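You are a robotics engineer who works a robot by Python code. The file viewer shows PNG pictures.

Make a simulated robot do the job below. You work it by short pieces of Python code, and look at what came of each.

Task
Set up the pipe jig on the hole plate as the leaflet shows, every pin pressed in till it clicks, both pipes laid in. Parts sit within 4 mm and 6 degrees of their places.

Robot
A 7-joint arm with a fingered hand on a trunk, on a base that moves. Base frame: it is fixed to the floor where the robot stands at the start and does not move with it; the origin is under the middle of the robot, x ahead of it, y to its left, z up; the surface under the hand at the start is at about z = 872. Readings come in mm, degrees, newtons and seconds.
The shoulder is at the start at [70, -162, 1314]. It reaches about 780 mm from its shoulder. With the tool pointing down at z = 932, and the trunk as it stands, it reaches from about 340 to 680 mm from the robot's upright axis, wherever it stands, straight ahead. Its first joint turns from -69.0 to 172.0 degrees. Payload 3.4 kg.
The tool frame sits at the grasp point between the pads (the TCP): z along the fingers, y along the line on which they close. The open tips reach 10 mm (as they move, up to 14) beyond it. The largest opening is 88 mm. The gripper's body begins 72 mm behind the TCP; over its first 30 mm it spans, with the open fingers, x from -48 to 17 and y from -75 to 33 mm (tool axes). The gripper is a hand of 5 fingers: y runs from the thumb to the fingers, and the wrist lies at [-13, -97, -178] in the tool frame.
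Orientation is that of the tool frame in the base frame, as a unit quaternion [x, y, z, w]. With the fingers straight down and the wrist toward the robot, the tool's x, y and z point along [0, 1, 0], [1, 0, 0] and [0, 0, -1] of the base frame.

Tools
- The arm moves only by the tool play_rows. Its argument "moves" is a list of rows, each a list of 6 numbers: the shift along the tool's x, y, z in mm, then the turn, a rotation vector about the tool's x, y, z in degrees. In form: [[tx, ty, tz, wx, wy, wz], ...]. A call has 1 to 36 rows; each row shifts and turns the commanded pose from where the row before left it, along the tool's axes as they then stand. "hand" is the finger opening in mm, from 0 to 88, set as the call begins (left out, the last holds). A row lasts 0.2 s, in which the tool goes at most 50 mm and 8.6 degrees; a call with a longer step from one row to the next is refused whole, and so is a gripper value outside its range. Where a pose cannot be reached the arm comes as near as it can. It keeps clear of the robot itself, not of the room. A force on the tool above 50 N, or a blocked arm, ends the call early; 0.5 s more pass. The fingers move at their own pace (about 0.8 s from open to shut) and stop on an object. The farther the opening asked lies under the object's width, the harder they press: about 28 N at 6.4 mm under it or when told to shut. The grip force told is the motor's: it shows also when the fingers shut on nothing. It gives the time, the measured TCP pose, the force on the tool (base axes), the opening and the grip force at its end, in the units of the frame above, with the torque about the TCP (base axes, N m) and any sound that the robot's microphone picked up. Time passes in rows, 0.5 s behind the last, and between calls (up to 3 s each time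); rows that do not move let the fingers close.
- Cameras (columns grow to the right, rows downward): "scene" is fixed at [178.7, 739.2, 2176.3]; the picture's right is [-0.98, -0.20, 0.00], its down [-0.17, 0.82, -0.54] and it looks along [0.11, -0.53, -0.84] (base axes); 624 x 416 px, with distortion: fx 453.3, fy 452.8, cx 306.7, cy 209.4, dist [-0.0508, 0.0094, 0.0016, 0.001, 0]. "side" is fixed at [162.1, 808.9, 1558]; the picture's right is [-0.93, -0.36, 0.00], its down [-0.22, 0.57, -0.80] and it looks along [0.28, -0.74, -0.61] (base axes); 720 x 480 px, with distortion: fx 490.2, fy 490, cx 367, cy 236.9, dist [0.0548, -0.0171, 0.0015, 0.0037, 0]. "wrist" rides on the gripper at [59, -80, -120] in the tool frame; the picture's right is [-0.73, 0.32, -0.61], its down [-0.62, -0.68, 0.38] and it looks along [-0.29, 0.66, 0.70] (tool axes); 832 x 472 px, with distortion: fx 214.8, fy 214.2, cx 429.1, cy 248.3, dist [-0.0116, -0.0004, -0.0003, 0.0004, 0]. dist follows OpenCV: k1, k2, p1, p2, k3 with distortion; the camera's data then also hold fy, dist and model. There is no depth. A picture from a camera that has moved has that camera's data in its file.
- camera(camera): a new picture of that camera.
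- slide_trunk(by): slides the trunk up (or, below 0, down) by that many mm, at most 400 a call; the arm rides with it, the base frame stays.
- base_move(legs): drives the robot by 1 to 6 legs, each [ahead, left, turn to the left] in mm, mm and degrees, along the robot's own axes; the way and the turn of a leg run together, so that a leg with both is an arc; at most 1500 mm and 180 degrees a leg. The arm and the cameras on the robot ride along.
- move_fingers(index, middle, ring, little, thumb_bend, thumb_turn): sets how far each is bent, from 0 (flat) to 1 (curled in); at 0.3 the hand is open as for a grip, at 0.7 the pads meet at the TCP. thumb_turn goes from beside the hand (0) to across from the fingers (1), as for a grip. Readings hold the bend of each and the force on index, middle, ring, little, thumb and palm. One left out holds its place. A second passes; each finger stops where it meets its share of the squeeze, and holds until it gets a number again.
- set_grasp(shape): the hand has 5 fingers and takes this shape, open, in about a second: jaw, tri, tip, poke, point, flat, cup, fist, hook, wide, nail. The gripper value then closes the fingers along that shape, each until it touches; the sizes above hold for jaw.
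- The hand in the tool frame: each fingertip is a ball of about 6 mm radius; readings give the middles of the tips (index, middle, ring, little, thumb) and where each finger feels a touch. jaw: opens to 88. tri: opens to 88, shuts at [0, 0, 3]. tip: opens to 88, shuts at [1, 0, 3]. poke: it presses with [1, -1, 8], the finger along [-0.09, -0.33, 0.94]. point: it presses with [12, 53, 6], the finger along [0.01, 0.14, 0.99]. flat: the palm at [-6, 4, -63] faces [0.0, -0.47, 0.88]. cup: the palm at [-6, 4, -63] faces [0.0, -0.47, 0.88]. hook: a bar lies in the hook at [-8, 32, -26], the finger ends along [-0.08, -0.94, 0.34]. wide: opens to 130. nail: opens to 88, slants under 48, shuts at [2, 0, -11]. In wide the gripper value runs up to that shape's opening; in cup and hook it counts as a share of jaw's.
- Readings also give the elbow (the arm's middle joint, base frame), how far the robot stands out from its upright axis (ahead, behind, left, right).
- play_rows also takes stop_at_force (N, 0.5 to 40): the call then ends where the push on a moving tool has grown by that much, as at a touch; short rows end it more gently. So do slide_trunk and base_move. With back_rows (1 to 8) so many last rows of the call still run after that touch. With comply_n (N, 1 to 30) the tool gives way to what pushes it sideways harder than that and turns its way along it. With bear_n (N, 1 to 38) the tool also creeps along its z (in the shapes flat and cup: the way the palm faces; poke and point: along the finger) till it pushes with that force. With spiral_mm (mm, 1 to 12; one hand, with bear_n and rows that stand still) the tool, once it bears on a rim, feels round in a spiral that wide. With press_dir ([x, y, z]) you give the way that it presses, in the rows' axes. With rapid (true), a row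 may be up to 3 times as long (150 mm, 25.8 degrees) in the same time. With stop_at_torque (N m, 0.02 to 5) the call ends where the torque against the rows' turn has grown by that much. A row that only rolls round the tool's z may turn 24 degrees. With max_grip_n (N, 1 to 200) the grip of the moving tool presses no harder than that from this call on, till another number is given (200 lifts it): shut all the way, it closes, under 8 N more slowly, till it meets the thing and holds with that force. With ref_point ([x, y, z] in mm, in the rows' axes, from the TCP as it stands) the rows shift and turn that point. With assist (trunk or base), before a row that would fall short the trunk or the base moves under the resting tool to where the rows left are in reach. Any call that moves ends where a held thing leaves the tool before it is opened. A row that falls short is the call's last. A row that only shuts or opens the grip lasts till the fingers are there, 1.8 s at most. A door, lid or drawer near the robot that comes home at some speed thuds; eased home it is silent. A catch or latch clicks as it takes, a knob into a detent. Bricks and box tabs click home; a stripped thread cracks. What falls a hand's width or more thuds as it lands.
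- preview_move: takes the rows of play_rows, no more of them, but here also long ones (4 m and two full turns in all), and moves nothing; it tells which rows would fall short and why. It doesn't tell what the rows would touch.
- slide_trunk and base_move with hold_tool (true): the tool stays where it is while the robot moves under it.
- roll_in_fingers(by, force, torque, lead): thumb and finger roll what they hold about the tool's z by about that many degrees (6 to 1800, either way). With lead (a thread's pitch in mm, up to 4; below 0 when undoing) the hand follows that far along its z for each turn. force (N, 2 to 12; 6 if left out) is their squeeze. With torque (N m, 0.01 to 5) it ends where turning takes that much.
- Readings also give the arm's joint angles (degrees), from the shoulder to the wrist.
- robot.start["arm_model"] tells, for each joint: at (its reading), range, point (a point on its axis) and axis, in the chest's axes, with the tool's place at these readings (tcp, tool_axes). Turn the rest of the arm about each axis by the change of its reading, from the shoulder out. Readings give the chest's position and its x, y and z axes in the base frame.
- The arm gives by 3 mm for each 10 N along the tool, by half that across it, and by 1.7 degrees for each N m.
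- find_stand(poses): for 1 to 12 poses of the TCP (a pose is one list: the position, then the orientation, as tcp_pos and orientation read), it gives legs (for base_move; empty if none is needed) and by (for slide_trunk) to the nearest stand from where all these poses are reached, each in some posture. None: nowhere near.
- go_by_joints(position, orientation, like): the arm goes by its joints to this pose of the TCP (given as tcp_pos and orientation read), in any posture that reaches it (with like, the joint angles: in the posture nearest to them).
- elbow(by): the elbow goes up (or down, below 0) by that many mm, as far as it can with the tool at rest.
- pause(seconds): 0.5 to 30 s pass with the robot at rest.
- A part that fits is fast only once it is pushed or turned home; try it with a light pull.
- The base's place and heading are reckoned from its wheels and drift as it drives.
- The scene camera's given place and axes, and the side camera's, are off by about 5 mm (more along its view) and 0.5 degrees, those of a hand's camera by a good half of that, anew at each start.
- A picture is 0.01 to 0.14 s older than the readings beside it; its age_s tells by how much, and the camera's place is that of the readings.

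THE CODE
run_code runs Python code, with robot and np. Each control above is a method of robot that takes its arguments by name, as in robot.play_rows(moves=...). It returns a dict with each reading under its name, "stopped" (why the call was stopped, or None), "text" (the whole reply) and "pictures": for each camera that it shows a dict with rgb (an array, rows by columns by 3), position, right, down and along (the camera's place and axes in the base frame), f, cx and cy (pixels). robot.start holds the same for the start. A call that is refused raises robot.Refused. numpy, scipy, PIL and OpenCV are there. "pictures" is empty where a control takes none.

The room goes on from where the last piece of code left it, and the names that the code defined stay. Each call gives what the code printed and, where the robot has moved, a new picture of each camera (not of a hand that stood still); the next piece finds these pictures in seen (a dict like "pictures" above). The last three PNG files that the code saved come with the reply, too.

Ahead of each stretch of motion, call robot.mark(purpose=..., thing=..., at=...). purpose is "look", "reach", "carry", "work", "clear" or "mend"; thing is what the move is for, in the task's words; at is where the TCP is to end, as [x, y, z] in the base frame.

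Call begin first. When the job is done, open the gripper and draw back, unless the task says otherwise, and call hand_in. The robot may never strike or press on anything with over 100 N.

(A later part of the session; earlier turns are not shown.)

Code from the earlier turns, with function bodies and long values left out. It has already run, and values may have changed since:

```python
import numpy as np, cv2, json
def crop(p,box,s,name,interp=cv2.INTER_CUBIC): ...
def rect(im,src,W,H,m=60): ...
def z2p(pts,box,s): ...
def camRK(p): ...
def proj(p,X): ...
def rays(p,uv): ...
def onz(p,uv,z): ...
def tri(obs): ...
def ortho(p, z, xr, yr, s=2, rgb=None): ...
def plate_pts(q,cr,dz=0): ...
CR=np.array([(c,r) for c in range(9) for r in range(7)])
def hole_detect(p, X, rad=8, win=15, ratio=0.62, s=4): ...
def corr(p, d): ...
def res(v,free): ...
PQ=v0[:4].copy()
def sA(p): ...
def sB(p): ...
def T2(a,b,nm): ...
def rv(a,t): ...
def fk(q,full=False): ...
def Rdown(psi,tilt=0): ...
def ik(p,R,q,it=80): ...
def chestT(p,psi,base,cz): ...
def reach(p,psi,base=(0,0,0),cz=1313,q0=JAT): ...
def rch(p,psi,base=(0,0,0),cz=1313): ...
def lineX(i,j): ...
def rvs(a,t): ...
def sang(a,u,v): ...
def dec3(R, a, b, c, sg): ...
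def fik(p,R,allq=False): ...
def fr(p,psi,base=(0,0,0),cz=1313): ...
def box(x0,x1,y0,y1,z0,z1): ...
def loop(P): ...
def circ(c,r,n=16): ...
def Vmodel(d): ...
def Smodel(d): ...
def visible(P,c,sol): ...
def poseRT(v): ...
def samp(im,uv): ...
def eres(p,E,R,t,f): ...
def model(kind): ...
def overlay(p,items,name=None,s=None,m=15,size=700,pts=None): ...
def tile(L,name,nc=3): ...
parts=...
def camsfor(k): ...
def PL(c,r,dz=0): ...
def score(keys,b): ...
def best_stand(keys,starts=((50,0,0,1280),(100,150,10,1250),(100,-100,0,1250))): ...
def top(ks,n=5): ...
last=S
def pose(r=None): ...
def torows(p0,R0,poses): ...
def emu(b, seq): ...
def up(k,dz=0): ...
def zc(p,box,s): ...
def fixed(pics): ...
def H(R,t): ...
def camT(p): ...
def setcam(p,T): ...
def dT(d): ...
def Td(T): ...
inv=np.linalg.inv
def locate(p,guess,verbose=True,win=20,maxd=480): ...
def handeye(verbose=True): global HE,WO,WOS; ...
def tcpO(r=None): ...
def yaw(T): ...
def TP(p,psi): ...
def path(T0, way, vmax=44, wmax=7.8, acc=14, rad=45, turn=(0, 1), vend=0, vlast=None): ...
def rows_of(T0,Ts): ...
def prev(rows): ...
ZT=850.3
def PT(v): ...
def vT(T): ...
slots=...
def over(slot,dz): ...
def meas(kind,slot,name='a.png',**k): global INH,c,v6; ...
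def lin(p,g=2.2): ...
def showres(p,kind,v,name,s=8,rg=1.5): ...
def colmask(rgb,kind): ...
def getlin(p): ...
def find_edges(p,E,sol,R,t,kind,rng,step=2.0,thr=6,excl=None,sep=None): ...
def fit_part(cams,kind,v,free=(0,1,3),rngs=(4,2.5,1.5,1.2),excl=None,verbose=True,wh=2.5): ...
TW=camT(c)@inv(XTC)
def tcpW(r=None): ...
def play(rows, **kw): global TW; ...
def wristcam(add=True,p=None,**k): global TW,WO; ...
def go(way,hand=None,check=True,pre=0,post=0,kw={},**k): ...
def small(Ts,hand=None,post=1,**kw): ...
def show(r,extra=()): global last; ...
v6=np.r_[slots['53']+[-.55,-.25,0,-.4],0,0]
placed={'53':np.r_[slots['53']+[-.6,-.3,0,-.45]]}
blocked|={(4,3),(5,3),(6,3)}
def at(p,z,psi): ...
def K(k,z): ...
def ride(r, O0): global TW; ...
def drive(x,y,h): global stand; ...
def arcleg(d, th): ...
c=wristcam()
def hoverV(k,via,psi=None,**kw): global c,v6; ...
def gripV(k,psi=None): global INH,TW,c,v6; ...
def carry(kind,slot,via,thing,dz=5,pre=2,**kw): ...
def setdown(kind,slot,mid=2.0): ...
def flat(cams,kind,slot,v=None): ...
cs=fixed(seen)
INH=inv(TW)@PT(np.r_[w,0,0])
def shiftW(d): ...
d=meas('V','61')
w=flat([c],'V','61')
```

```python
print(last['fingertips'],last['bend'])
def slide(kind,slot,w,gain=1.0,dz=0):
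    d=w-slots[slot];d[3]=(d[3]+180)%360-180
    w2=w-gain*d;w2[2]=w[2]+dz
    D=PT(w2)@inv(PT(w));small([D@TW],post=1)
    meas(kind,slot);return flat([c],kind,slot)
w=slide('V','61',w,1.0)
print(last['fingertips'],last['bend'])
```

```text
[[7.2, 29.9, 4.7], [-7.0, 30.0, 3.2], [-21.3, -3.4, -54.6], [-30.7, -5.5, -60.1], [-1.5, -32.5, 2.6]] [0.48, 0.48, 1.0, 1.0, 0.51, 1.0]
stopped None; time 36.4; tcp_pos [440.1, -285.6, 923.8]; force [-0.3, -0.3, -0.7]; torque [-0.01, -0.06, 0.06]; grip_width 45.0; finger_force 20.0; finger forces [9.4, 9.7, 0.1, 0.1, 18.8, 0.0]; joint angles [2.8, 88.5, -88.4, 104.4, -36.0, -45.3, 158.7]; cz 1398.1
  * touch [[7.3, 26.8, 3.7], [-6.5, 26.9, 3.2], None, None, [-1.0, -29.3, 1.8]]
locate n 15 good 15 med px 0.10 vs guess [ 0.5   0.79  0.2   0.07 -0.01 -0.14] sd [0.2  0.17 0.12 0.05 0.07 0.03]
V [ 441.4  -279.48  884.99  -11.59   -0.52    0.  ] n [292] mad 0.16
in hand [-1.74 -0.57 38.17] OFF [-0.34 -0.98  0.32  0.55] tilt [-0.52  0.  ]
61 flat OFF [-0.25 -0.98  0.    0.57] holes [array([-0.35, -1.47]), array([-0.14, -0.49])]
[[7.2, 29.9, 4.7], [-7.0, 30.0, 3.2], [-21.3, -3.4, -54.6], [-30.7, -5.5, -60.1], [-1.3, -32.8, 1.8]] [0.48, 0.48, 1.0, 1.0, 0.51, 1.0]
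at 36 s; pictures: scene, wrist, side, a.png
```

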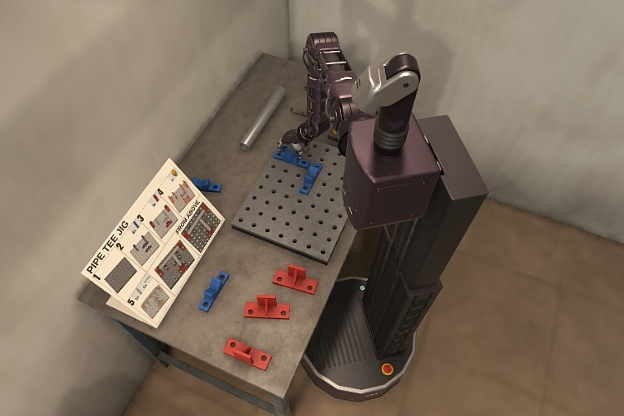

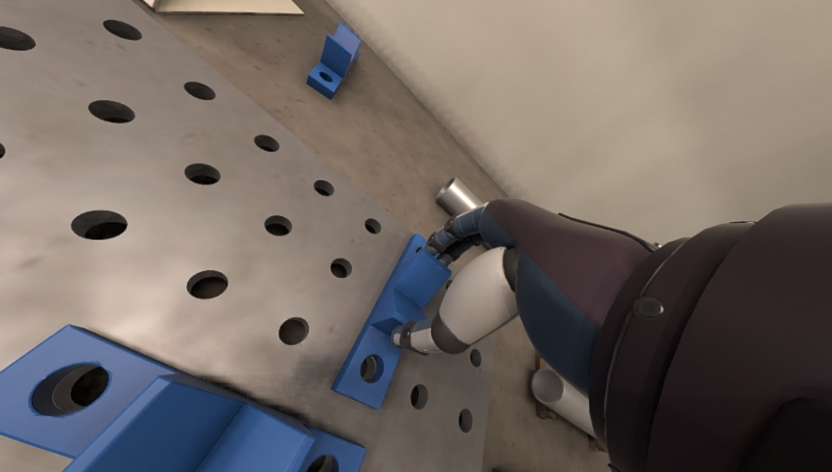

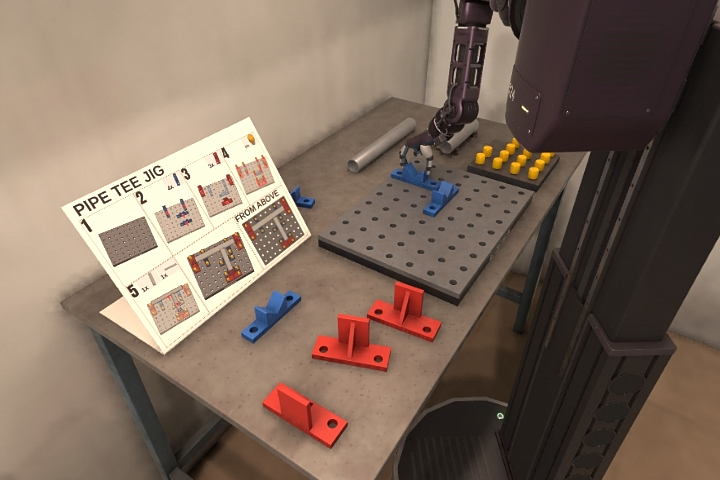

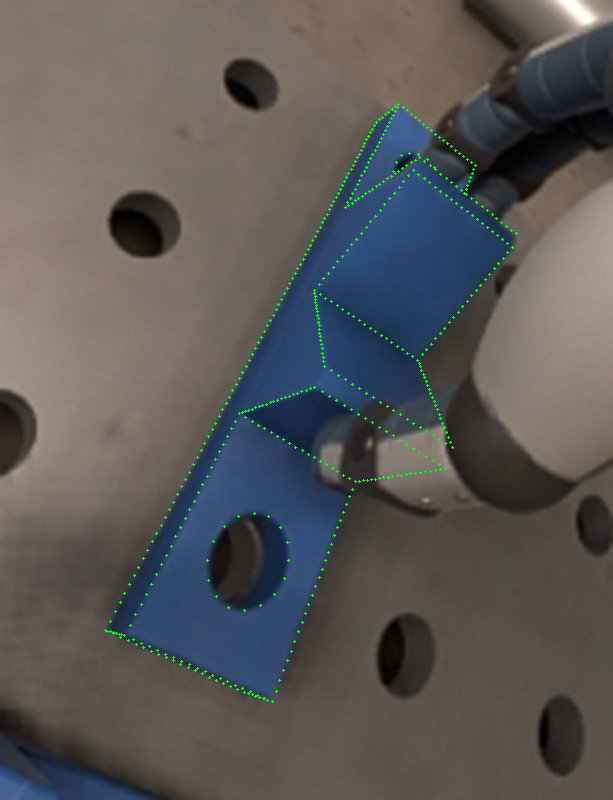

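```python
w=slide('V','61',w,0.9)
flat(fixed({n:robot.camera(camera=n)['pictures'][n] for n in('scene','side')}),'V','61')
```

```text
stopped None; time 36.9; tcp_pos [440.3, -284.9, 924.0]; force [-0.7, -0.5, -1.8]; torque [-0.02, -0.08, 0.05]; grip_width 45.2; finger_force 20.2; finger forces [9.5, 8.9, 0.1, 0.0, 18.8, 0.1]; joint angles [2.8, 88.5, -88.3, 104.5, -35.4, -45.4, 158.5]; cz 1398.1
  * touch [[7.3, 26.1, 4.4], [-7.4, 26.9, 2.6], None, None, [0.7, -30.0, 3.0]]
locate n 15 good 15 med px 0.10 vs guess [ 0.4   0.28  0.13  0.05 -0.07 -0.05] sd [0.2  0.17 0.12 0.05 0.07 0.03]
V [ 441.57 -278.57  885.01  -12.67   -0.48   -0.04] n [293] mad 0.17
in hand [-1.44 -0.7  38.14] OFF [-0.18 -0.07  0.34 -0.53] tilt [-0.48 -0.04]
61 flat OFF [-0.08 -0.08  0.   -0.5 ] holes [array([0.01, 0.34]), array([-0.18, -0.5 ])]
61 flat OFF [-0.23  0.46  0.   -0.58] holes [array([-0.12,  0.96]), array([-0.34, -0.04])]
at 37 s; pictures: scene, wrist, side, a.png
```

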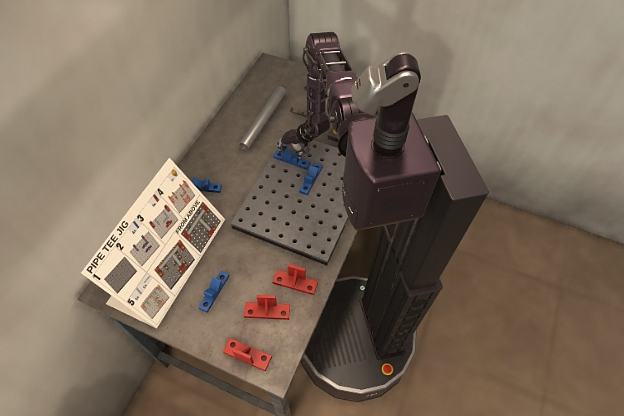

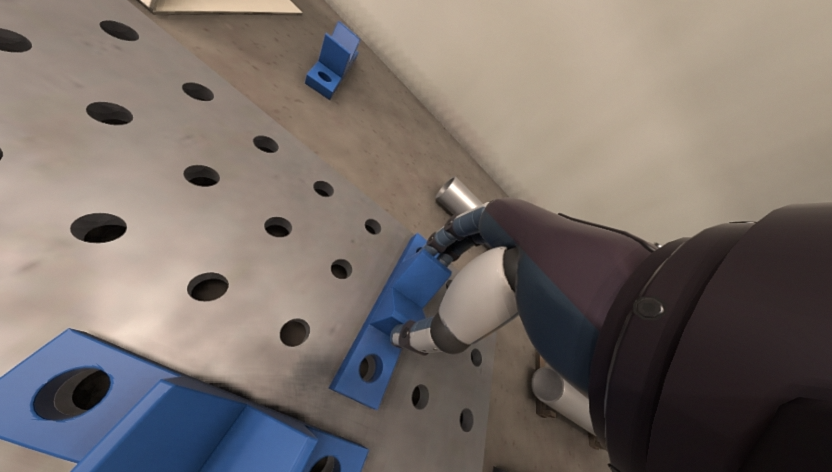

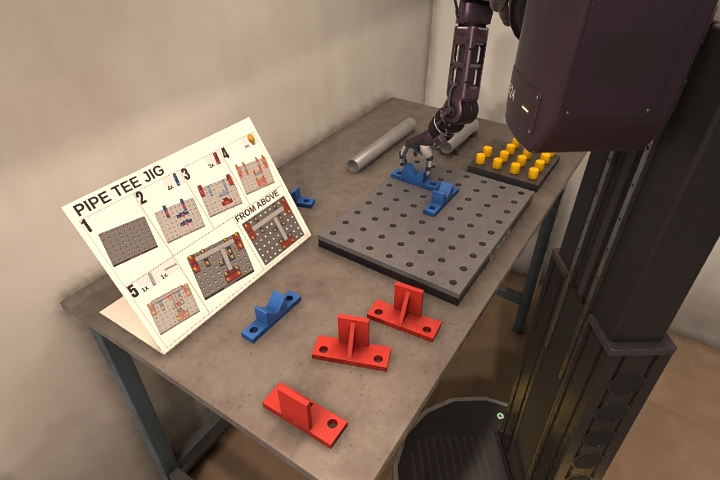

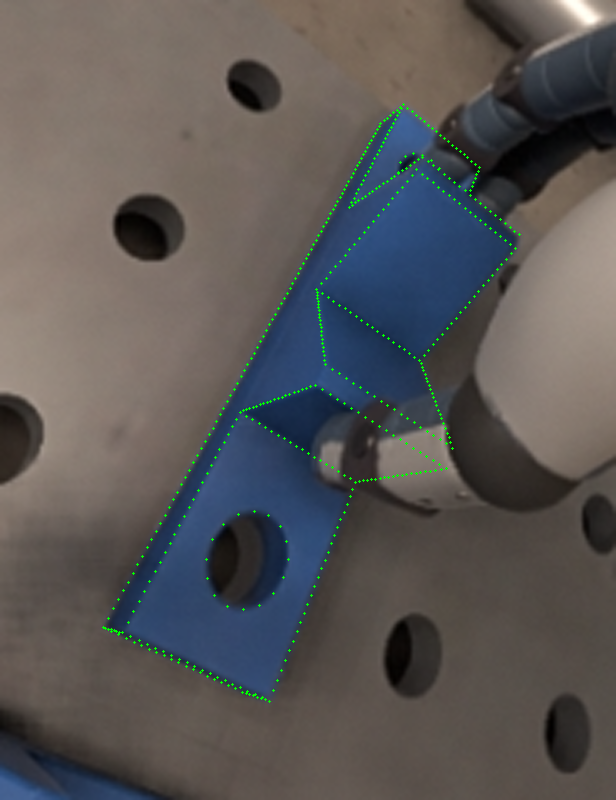

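```python
def release(kind,slot,thing,hand=74):
    global c
    robot.mark(purpose='clear',thing=thing,at=(TW[:3,3]+[0,0,40]).round().tolist())
    play([[0]*6],hand=hand)
    c=wristcam();placed[slot]=flat([c],kind,slot)
    x=PT(slots[slot])
    for cr in CR:
        l=inv(x)@np.r_[PL(*cr),1]
        if abs(l[0])<60 and abs(l[1])<20: blocked.add(tuple(cr))
release('V','61','V-block')
v=parts['V2']
hoverV('V2',[TW[:3,3]+[0,0,50],[v[0],v[1]-4,968]],turn=(.15,.85),rad=35)
```

```text
stopped None; time 39.0; tcp_pos [439.9, -284.5, 924.3]; force [0.4, -0.5, 1.4]; torque [0.02, 0.02, -0.01]; grip_width 74.4; finger_force 0.0; finger forces [0.0, 0.0, 0.1, 0.0, 0.0, 0.0]; joint angles [2.8, 88.5, -88.3, 104.6, -35.4, -45.4, 158.6]; cz 1398.1
  * mean force [-0.01, -0.02, -0.68]
locate n 16 good 15 med px 0.11 vs guess [-0.14 -0.21 -0.61 -0.07 -0.02  0.06] sd [0.19 0.17 0.12 0.05 0.07 0.03]
61 flat OFF [ 0.16  0.95  0.   -2.87] holes [array([0.75, 3.38]), array([-0.42, -1.48])]
stopped None; time 42.8; tcp_pos [736.3, -129.9, 920.4]; force [0.8, -0.3, 0.3]; torque [0.02, 0.02, 0.0]; grip_width 74.6; finger_force 0.1; finger forces [0.1, 0.0, 0.0, 0.1, 0.0, 0.0]; joint angles [41.7, 56.1, -75.1, 57.0, 51.2, -21.6, 43.7]; cz 1397.2
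rows 13 W [ 736.86 -118.81  922.  ] yaw 5.65
locate: only 0 holes
V [ 737.4  -118.18  853.72    5.71] n [305] mad 0.16
vs first [0.54 0.63 2.89 0.06]
at 43 s; pictures: scene, wrist, side, a.png
```

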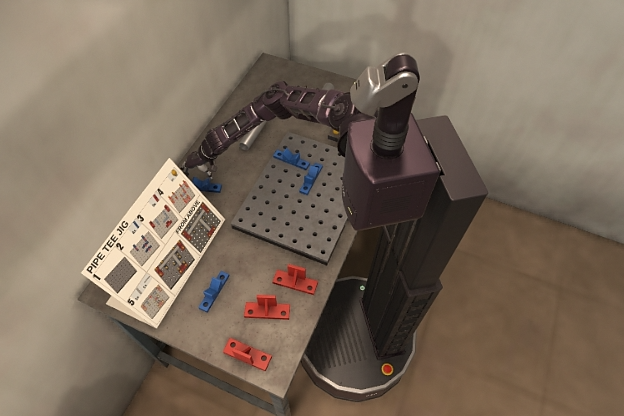

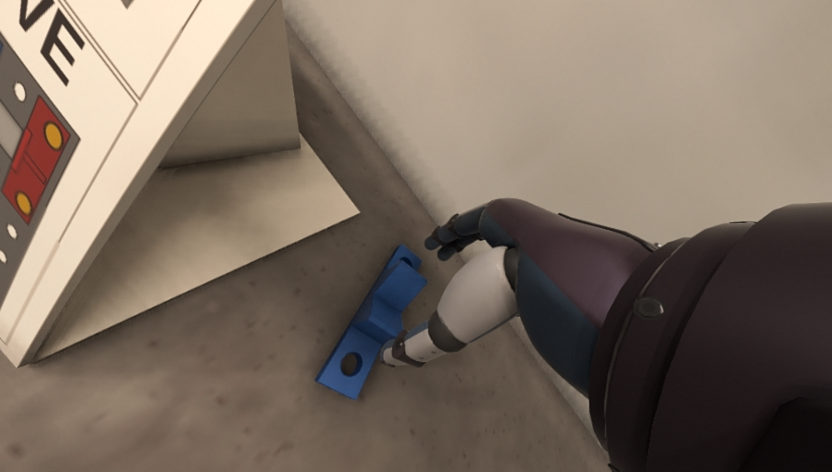

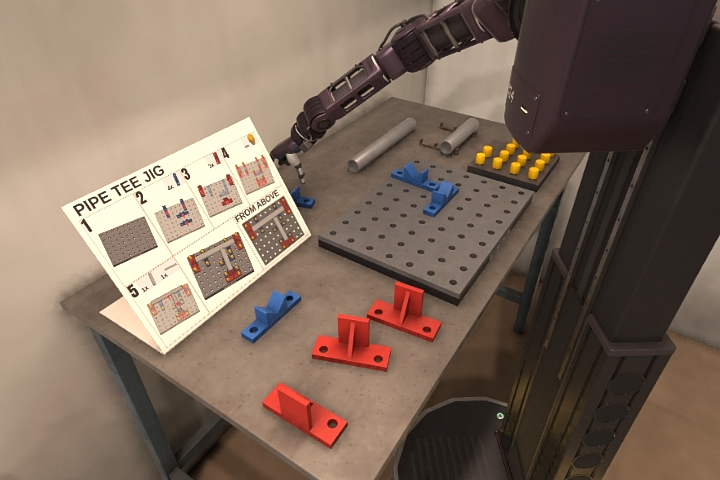

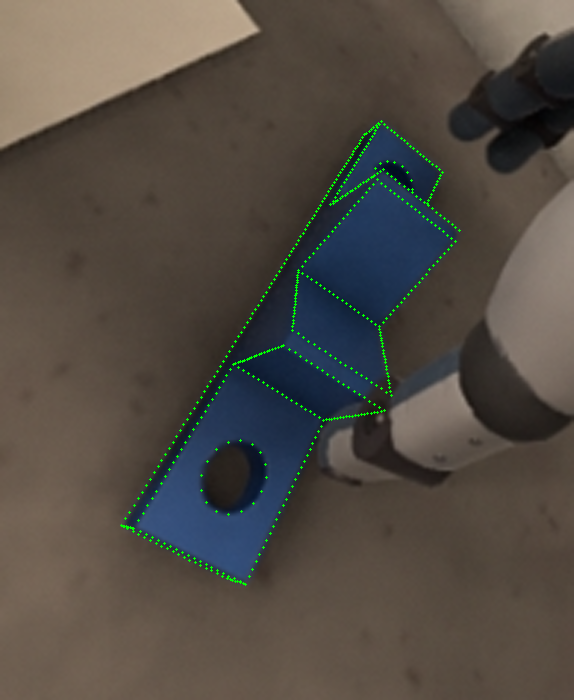

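```python
def gripV(k,psi=None,f=12):
    global TW,INH,c,v6,INH0
    v=np.r_[parts[k][:2],ZT,parts[k][3]];psi=v[3] if psi is None else psi
    TW=PT(v)@inv(PT(v6))@TW
    Tg=TP([v[0],v[1],ZT+36.5],psi)@H(np.eye(3),[.3,-.5,0])
    go([Tg[:3,3]+[0,0,18],Tg],acc=10,rad=10,turn=(0,.5))
    c=wristcam(verbose=False);w=fit_part([c],'V',v,free=(0,1,2,3),rngs=(3,2,1.5,1.2));INH0=inv(TW)@PT(w)
    play([[0]*6]*1,hand=0,max_grip_n=f)
    INH=INH0.copy();print('INH0',INH0[:3,3],inyaw(INH0),last['fingertips'])
def inyaw(T): return np.degrees(np.arctan2(T[0,0],T[1,0]))
gripV('V2')
Tg=over('21',4)
d=carry('V','21',[TW[:3,3]+[0,0,72],Tg[:3,3]+[0,0,35]],'V-block',dz=4,turn=(.25,.85),rad=30,vmax=40,acc=10)
print(inyaw(INH),last['fingertips'],last['bend'])
```

```text
stopped None; time 44.0; tcp_pos [738.7, -128.3, 888.8]; force [-0.3, 0.1, 0.2]; torque [0.01, 0.03, -0.01]; grip_width 74.6; finger_force 0.1; finger forces [0.0, 0.1, 0.0, 0.1, 0.0, 0.1]; joint angles [41.5, 49.8, -77.7, 45.5, 59.7, -15.9, 35.2]; cz 1397.2
rows 4 W [ 736.33 -118.56  886.8 ] yaw 5.65
V [ 735.35 -119.28  849.78    5.67] n [298] mad 0.19
stopped None; time 45.5; tcp_pos [739.0, -128.3, 888.9]; force [0.8, -0.5, 0.3]; torque [-0.01, 0.0, 0.01]; grip_width 53.5; finger_force 5.0; finger forces [0.9, 0.2, 0.0, 0.1, 0.4, 0.0]; joint angles [41.5, 49.8, -77.7, 45.5, 59.6, -16.0, 35.3]; cz 1397.2
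  * mean force [-0.13, 0.19, 0.09]
  * touch [[7.0, 25.8, 2.4], None, None, None, [0.0, -29.5, 1.3]]
INH0 [-0.61 -1.04 37.02] 0.021618612279567483 [[7.3, 31.1, 3.2], [-9.1, 30.7, 3.9], [-20.6, -5.5, -47.2], [-30.8, -6.5, -52.4], [-0.4, -35.0, 1.9]]
stopped None; time 49.5; tcp_pos [486.1, -89.5, 927.4]; force [-0.5, 0.2, -5.7]; torque [0.02, 0.04, 0.03]; grip_width 50.2; finger_force 12.2; finger forces [6.2, 5.3, 0.1, 0.1, 11.4, 0.1]; joint angles [7.5, 69.6, -68.1, 119.6, -5.8, -68.8, 116.3]; cz 1396.5
  * touch [[6.9, 25.4, 4.3], [-7.1, 26.4, 2.7], None, None, [0.2, -29.8, 3.1]]
rows 16 W [484.95 -82.59 925.69] yaw -12.16
locate n 12 good 12 med px 0.15 vs guess [ 1.31 -1.33 -0.06 -0.22 -0.22 -0.03] sd [0.18 0.22 0.13 0.07 0.06 0.04]
V [484.25 -82.18 888.   -12.02   0.81  -0.07] n [290] mad 0.21
in hand [ 0.24 -1.19 38.59] OFF [0.44 0.79 3.33 0.12] tilt [ 0.81 -0.07]
0.1704873506654341 [[5.8, 29.1, 3.0], [-6.8, 30.1, 3.1], [-21.3, -4.2, -54.3], [-31.1, -3.8, -59.1], [-0.1, -33.6, 2.8]] [0.48, 0.49, 1.0, 1.0, 0.46, 0.99]
at 49 s; pictures: scene, wrist, side, a.png
```

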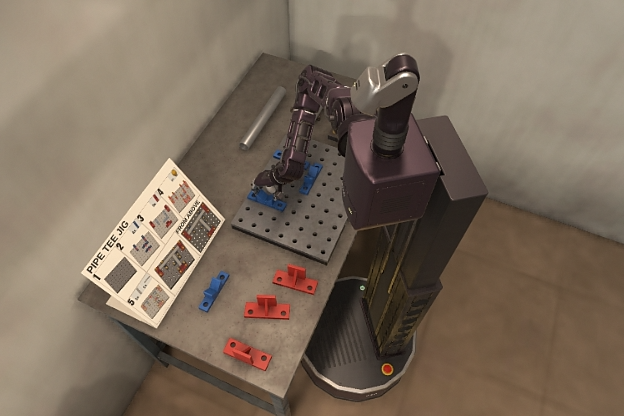

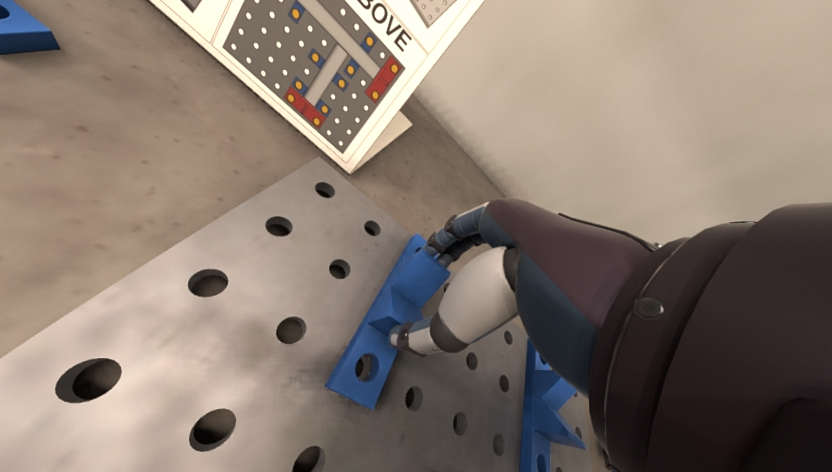

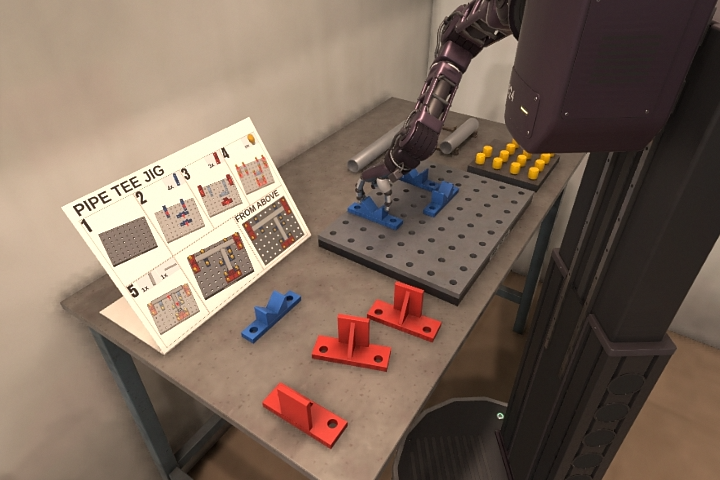

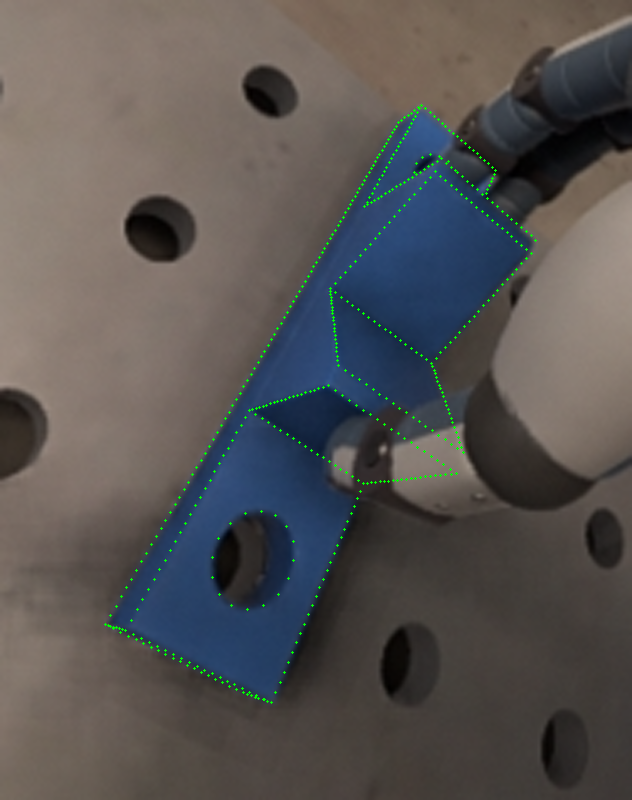

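```python
def put(kind,slot,d,extra=1.2):
    D=lambda dz:PT(np.r_[v6[:2]-d[:2],v6[2]+dz,v6[3]-d[3]])@inv(PT(v6[:4]))@TW
    small([D(-d[2]*.2),D(-d[2]*.55),D(-d[2]-extra*.3),D(-d[2]-extra)],post=1)
    meas(kind,slot);print('inyaw',inyaw(INH));return flat([c],kind,slot)
w=put('V','21',d)
```

```text
stopped None; time 50.5; tcp_pos [487.2, -89.1, 924.3]; force [-0.1, 0.9, -5.2]; torque [-0.01, -0.03, 0.0]; grip_width 50.2; finger_force 11.8; finger forces [6.3, 5.1, 0.0, 0.1, 11.3, 0.0]; joint angles [7.5, 69.3, -68.1, 118.9, -5.9, -68.4, 116.3]; cz 1396.5
  * touch [[6.3, 25.7, 4.5], [-7.2, 26.1, 2.8], None, None, [0.0, -30.1, 2.3]]
locate n 12 good 12 med px 0.17 vs guess [ 0.91 -1.93 -0.69  0.05 -0.1  -0.09] sd [0.17 0.22 0.12 0.07 0.05 0.04]
V [485.14 -82.6  884.98 -11.98   0.44  -0.06] n [291] mad 0.18
in hand [-0.09 -1.1  38.76] OFF [1.33 0.37 0.31 0.16] tilt [ 0.44 -0.06]
inyaw 0.2002454844544048
21 flat OFF [1.32 0.19 0.   0.18] holes [array([1.29, 0.04]), array([1.35, 0.34])]
at 51 s; pictures: scene, wrist, side, a.png
```

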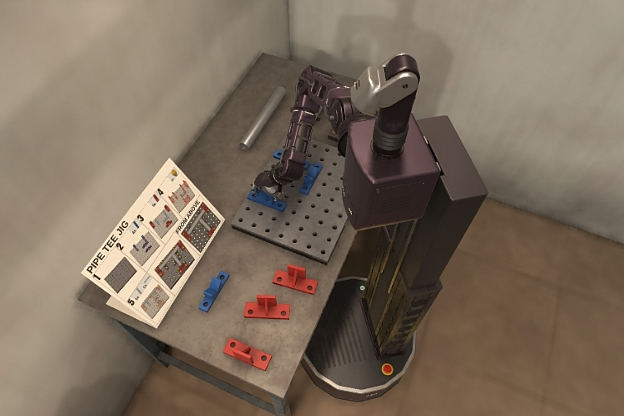

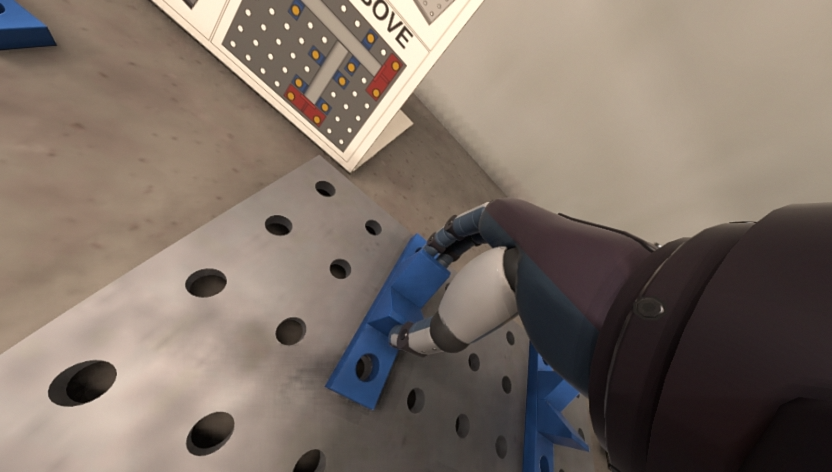

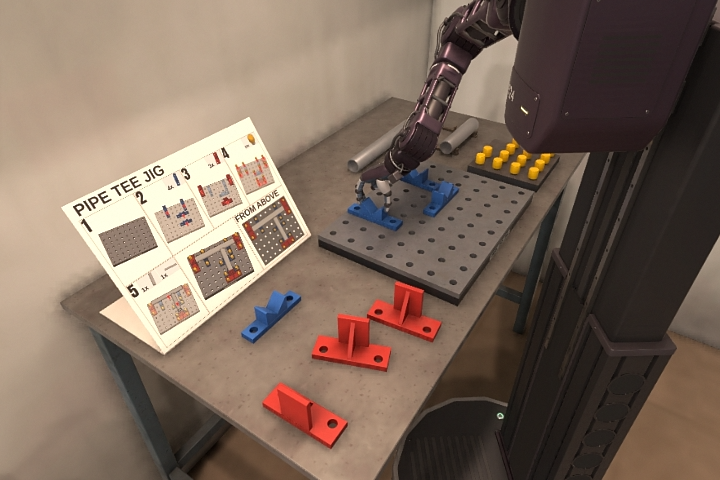

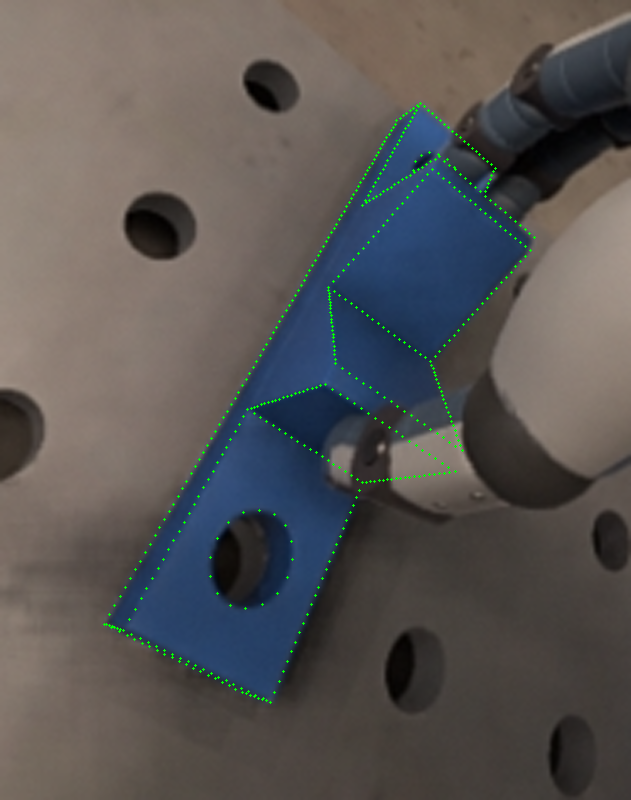

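```python
w=slide('V','21',w,1.0,dz=-.6);print(inyaw(INH))
```

```text
stopped None; time 51.1; tcp_pos [485.9, -90.3, 923.1]; force [0.8, 0.1, -3.2]; torque [-0.03, -0.02, 0.01]; grip_width 50.0; finger_force 11.8; finger forces [6.5, 5.7, 0.0, 0.0, 11.3, 0.0]; joint angles [7.2, 69.2, -68.0, 118.9, -6.0, -68.8, 116.8]; cz 1396.5
  * touch [[6.8, 25.6, 3.0], [-6.9, 27.0, 2.8], None, None, [-0.4, -30.3, 3.3]]
locate n 12 good 12 med px 0.17 vs guess [-0.03 -0.61 -0.09 -0.15  0.13  0.29] sd [0.17 0.23 0.12 0.07 0.05 0.04]
V [484.   -82.9  885.02 -12.38   0.03  -0.03] n [299] mad 0.19
in hand [-0.27 -1.05 38.41] OFF [ 0.2   0.07  0.35 -0.24] tilt [ 0.03 -0.03]
21 flat OFF [ 0.25 -0.05  0.   -0.21] holes [array([0.29, 0.13]), array([ 0.21, -0.22])]
0.32154629966006965
at 51 s; pictures: scene, wrist, side, a.png
```

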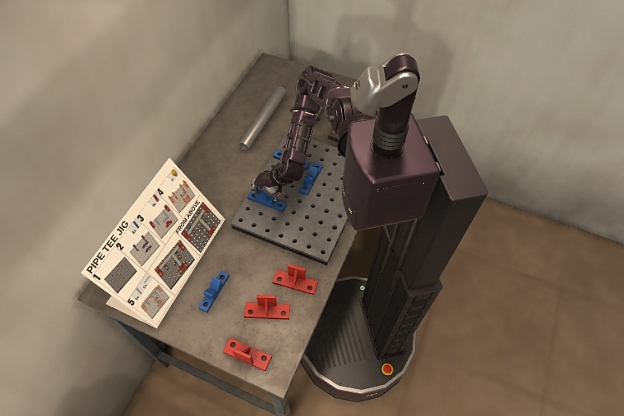

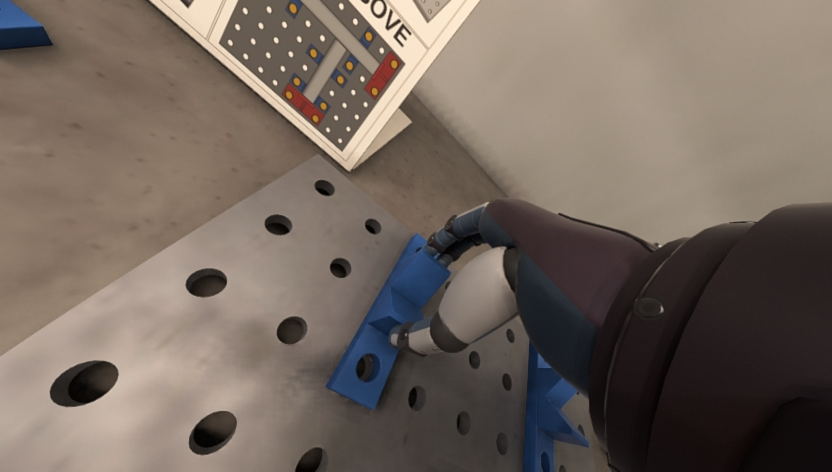

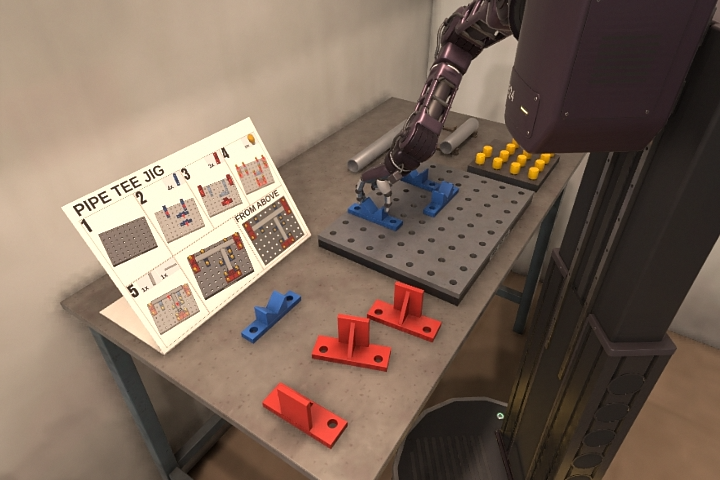

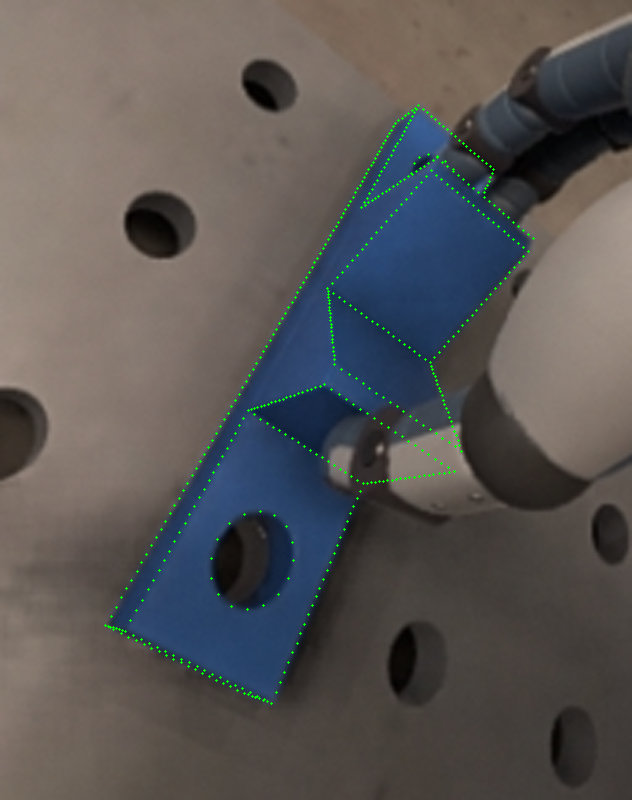

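```python
def holeoff(w,slot): return max(np.linalg.norm((PT(w)@[s,0,0,1]-PT(slots[slot])@[s,0,0,1])[:2]) for s in(-50,50))
release('V','21','V-block')
if holeoff(placed['21'],'21')<1.2:
    w=placed['61'];robot.mark(purpose='mend',thing='V-block',at=[442,-278,922])
    go([TW[:3,3]+[0,0,42],[w[0],w[1],964],TP([w[0],w[1],944],w[3])],turn=(.15,.85),rad=25)
    c=wristcam();w=flat([c],'V','61',w)
    Tg=TP([w[0],w[1],PQ[2]+37],w[3])@H(np.eye(3),[.3,.5,0])
    go([Tg],acc=8)
    play([[0]*6]*4,hand=0,max_grip_n=8)
    INH=inv(TW)@PT(w);meas('V','61');w=flat([c],'V','61');print(inyaw(INH))
```

```text
stopped None; time 52.4; tcp_pos [485.5, -90.4, 922.6]; force [0.6, 0.1, -0.3]; torque [-0.04, 0.01, 0.02]; grip_width 76.3; finger_force 0.0; finger forces [0.0, 0.1, 0.0, 0.0, 0.0, 0.0]; joint angles [7.2, 69.1, -68.0, 118.8, -6.0, -68.6, 116.8]; cz 1397.4
  * mean force [0.49, 0.06, -0.52]
locate n 12 good 12 med px 0.15 vs guess [-0.34  0.6   0.18 -0.   -0.04 -0.01] sd [0.17 0.21 0.12 0.07 0.05 0.04]
21 flat OFF [ 0.13 -0.    0.   -0.25] holes [array([0.18, 0.21]), array([ 0.08, -0.22])]
stopped None; time 54.6; tcp_pos [439.9, -284.2, 944.0]; force [-0.4, -0.7, -0.7]; torque [-0.01, 0.01, 0.01]; grip_width 76.3; finger_force 0.1; finger forces [0.1, 0.0, 0.1, 0.1, 0.1, 0.0]; joint angles [-8.4, 92.3, -77.5, 109.2, -34.0, -47.0, 158.4]; cz 1397.7
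rows 9 W [ 441.91 -277.55  944.  ] yaw -15.01
locate n 12 good 12 med px 0.14 vs guess [ 0.15  2.03 -0.08  0.19 -0.11 -0.03] sd [0.3  0.28 0.2  0.07 0.1  0.04]
61 flat OFF [ 0.13  0.95  0.   -2.91] holes [array([0.73, 3.42]), array([-0.46, -1.52])]
stopped None; time 55.8; tcp_pos [441.7, -283.2, 924.8]; force [0.9, 0.2, -0.9]; torque [0.01, -0.01, -0.02]; grip_width 76.3; finger_force 0.1; finger forces [0.0, 0.1, 0.0, 0.0, 0.0, 0.1]; joint angles [-8.0, 88.4, -76.9, 105.0, -33.8, -46.0, 157.2]; cz 1397.7
rows 4 W [ 442.44 -277.39  921.67] yaw -15.05
stopped None; time 58.1; tcp_pos [442.2, -283.2, 924.7]; force [1.2, -0.1, 0.0]; torque [-0.01, 0.02, -0.02]; grip_width 54.4; finger_force 8.4; finger forces [3.5, 3.6, 0.1, 0.0, 5.9, 0.0]; joint angles [-8.0, 88.4, -76.9, 105.0, -33.7, -46.1, 157.2]; cz 1397.7
  * mean force [0.35, -0.12, -0.01]
  * touch [[7.1, 25.9, 2.8], [-6.7, 26.6, 2.7], None, None, [-0.3, -29.9, 2.8]]
locate n 12 good 12 med px 0.13 vs guess [ 0.62 -0.9  -0.16  0.15 -0.08 -0.11] sd [0.22 0.22 0.13 0.06 0.07 0.04]
V [ 441.9  -277.56  884.88  -15.05   -0.54    0.03] n [285] mad 0.17
in hand [-0.8  -1.47 37.63] OFF [ 0.16  0.94  0.21 -2.91] tilt [-0.54  0.03]
61 flat OFF [ 0.22  0.97  0.   -2.87] holes [array([0.8, 3.4]), array([-0.37, -1.46])]
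-0.19927308103469005
at 58 s; pictures: scene, wrist, side, a.png
```

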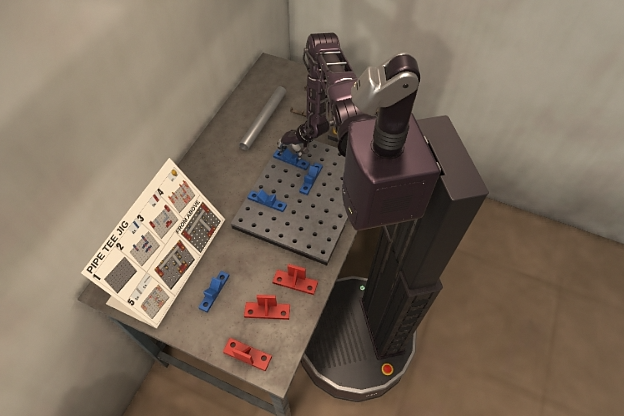

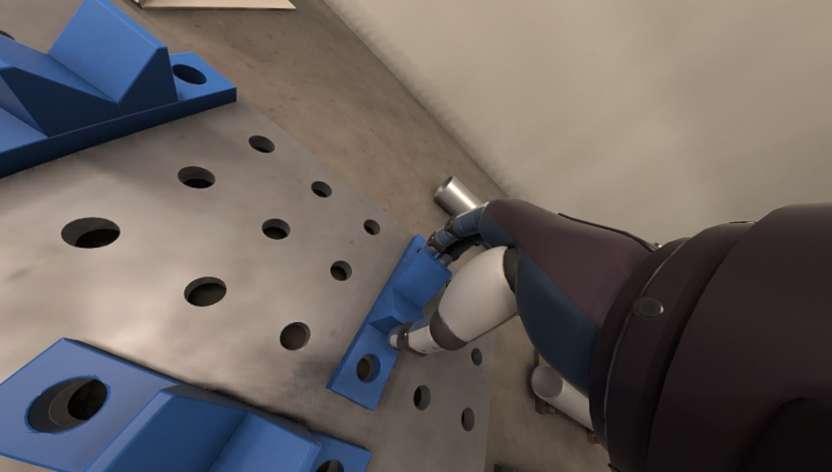

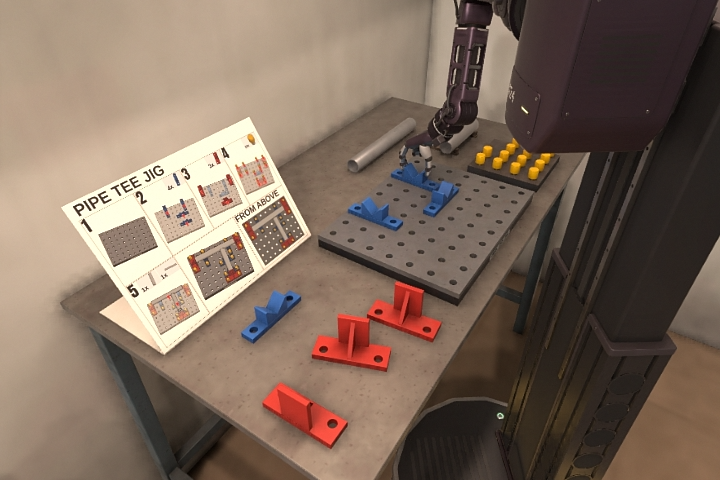

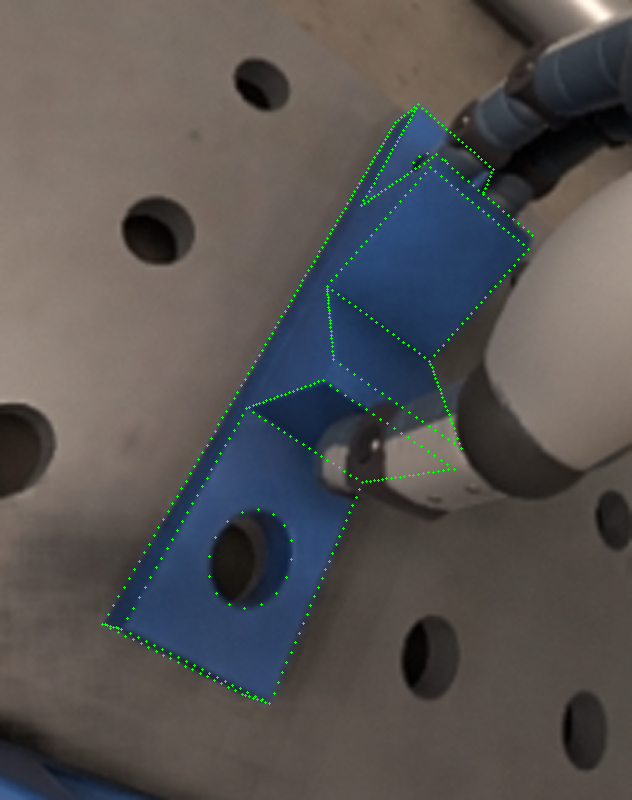

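```python
w=slide('V','61',w,1.05,dz=.8);print(inyaw(INH))
```

```text
stopped None; time 58.9; tcp_pos [441.9, -286.1, 922.7]; force [0.1, 0.9, 0.8]; torque [0.02, 0.03, -0.09]; grip_width 54.3; finger_force 8.1; finger forces [3.3, 3.2, 0.1, 0.0, 6.6, 0.0]; joint angles [-8.2, 88.6, -77.1, 104.3, -36.4, -45.0, 157.6]; cz 1397.7
  * touch [[6.3, 26.1, 2.7], [-6.6, 25.0, 2.9], None, None, [0.7, -31.6, 2.4]]
locate n 12 good 12 med px 0.14 vs guess [-0.97 -0.91  0.91 -0.39  0.29  0.27] sd [0.22 0.22 0.13 0.06 0.07 0.04]
V [ 441.72 -277.71  884.9   -14.49   -0.25    0.13] n [281] mad 0.18
in hand [ 0.13 -1.91 37.65] OFF [-0.03  0.79  0.23 -2.35] tilt [-0.25  0.13]
61 flat OFF [ 0.07  0.75  0.   -2.3 ] holes [array([0.54, 2.7 ]), array([-0.39, -1.2 ])]
-2.112448884145723
at 59 s; pictures: scene, wrist, side, a.png
```

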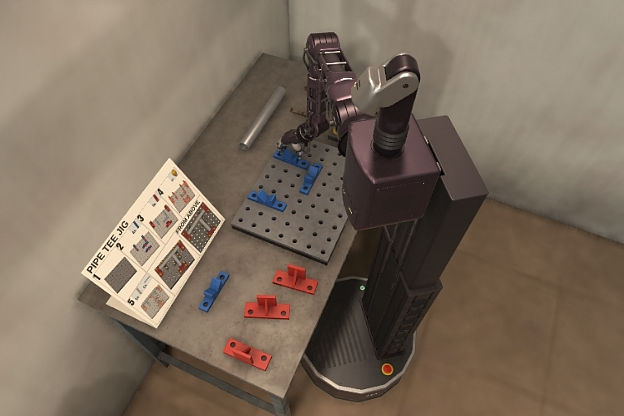

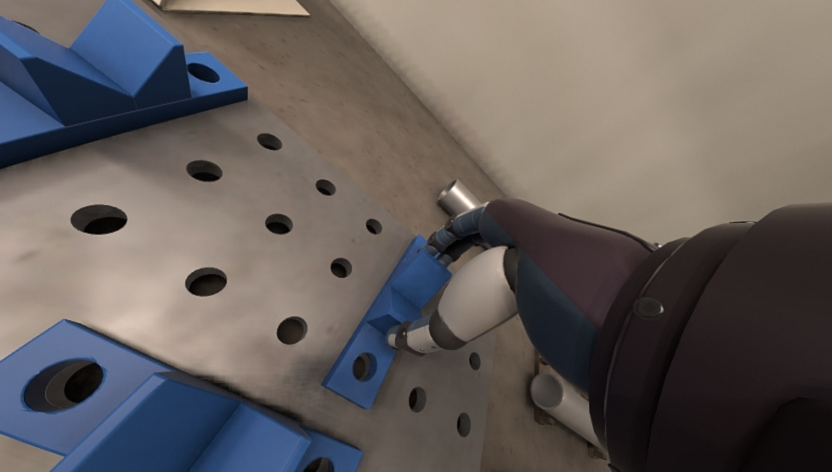

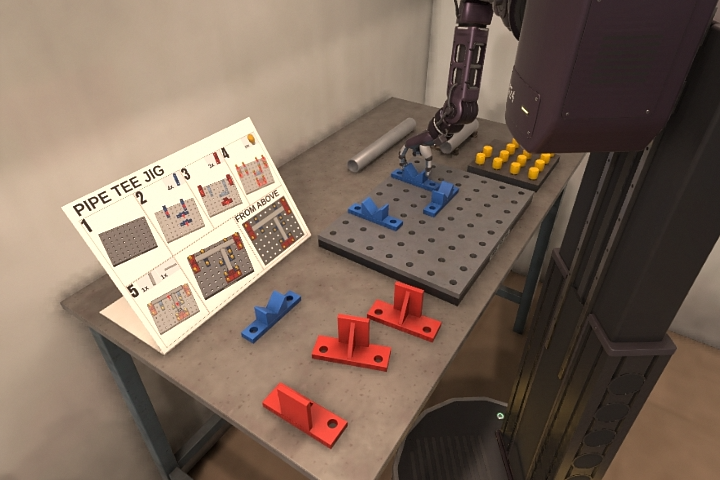

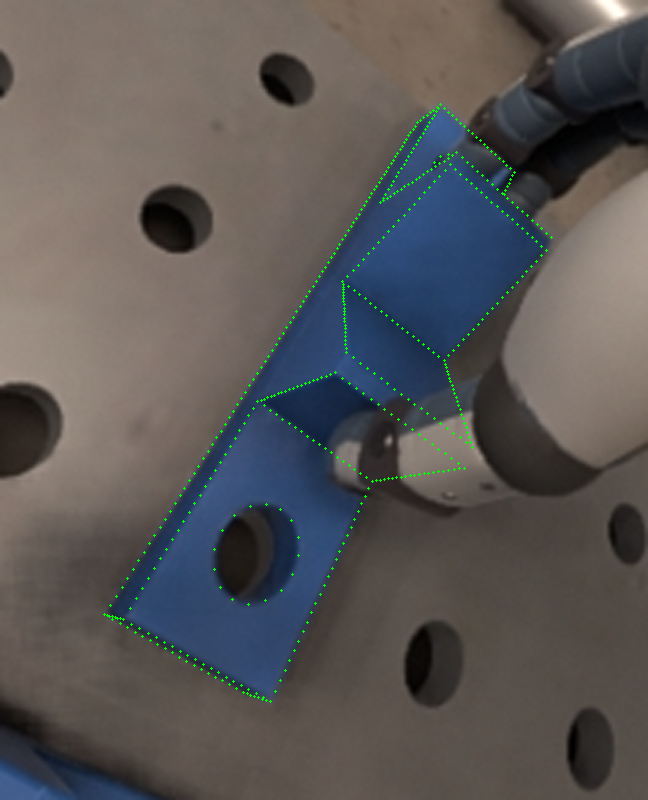

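```python
small([shiftW([0,0,1.5]),shiftW([0,0,3])],post=1,hand=0,max_grip_n=12)
d=meas('V','61');print(inyaw(INH))
```

```text
stopped None; time 59.9; tcp_pos [442.0, -284.4, 924.4]; force [0.4, -1.0, -5.9]; torque [-0.02, -0.02, 0.02]; grip_width 51.2; finger_force 11.4; finger forces [4.8, 5.6, 0.0, 0.0, 10.4, 0.0]; joint angles [-8.3, 88.9, -77.1, 104.7, -36.4, -45.2, 157.5]; cz 1396.5
  * touch [[6.9, 25.3, 2.4], [-7.6, 24.5, 2.8], None, None, [-0.4, -31.5, 2.9]]
locate n 12 good 12 med px 0.15 vs guess [-0.69  0.27  1.17  0.1   0.01 -0.02] sd [0.22 0.23 0.13 0.06 0.07 0.04]
V [ 442.3  -277.57  886.28  -12.05    0.84   -0.13] n [292] mad 0.17
in hand [ 0.27 -2.01 38.01] OFF [0.55 0.93 1.61 0.09] tilt [ 0.84 -0.13]
0.25963962326364803
at 60 s; pictures: scene, wrist, side, a.png
```

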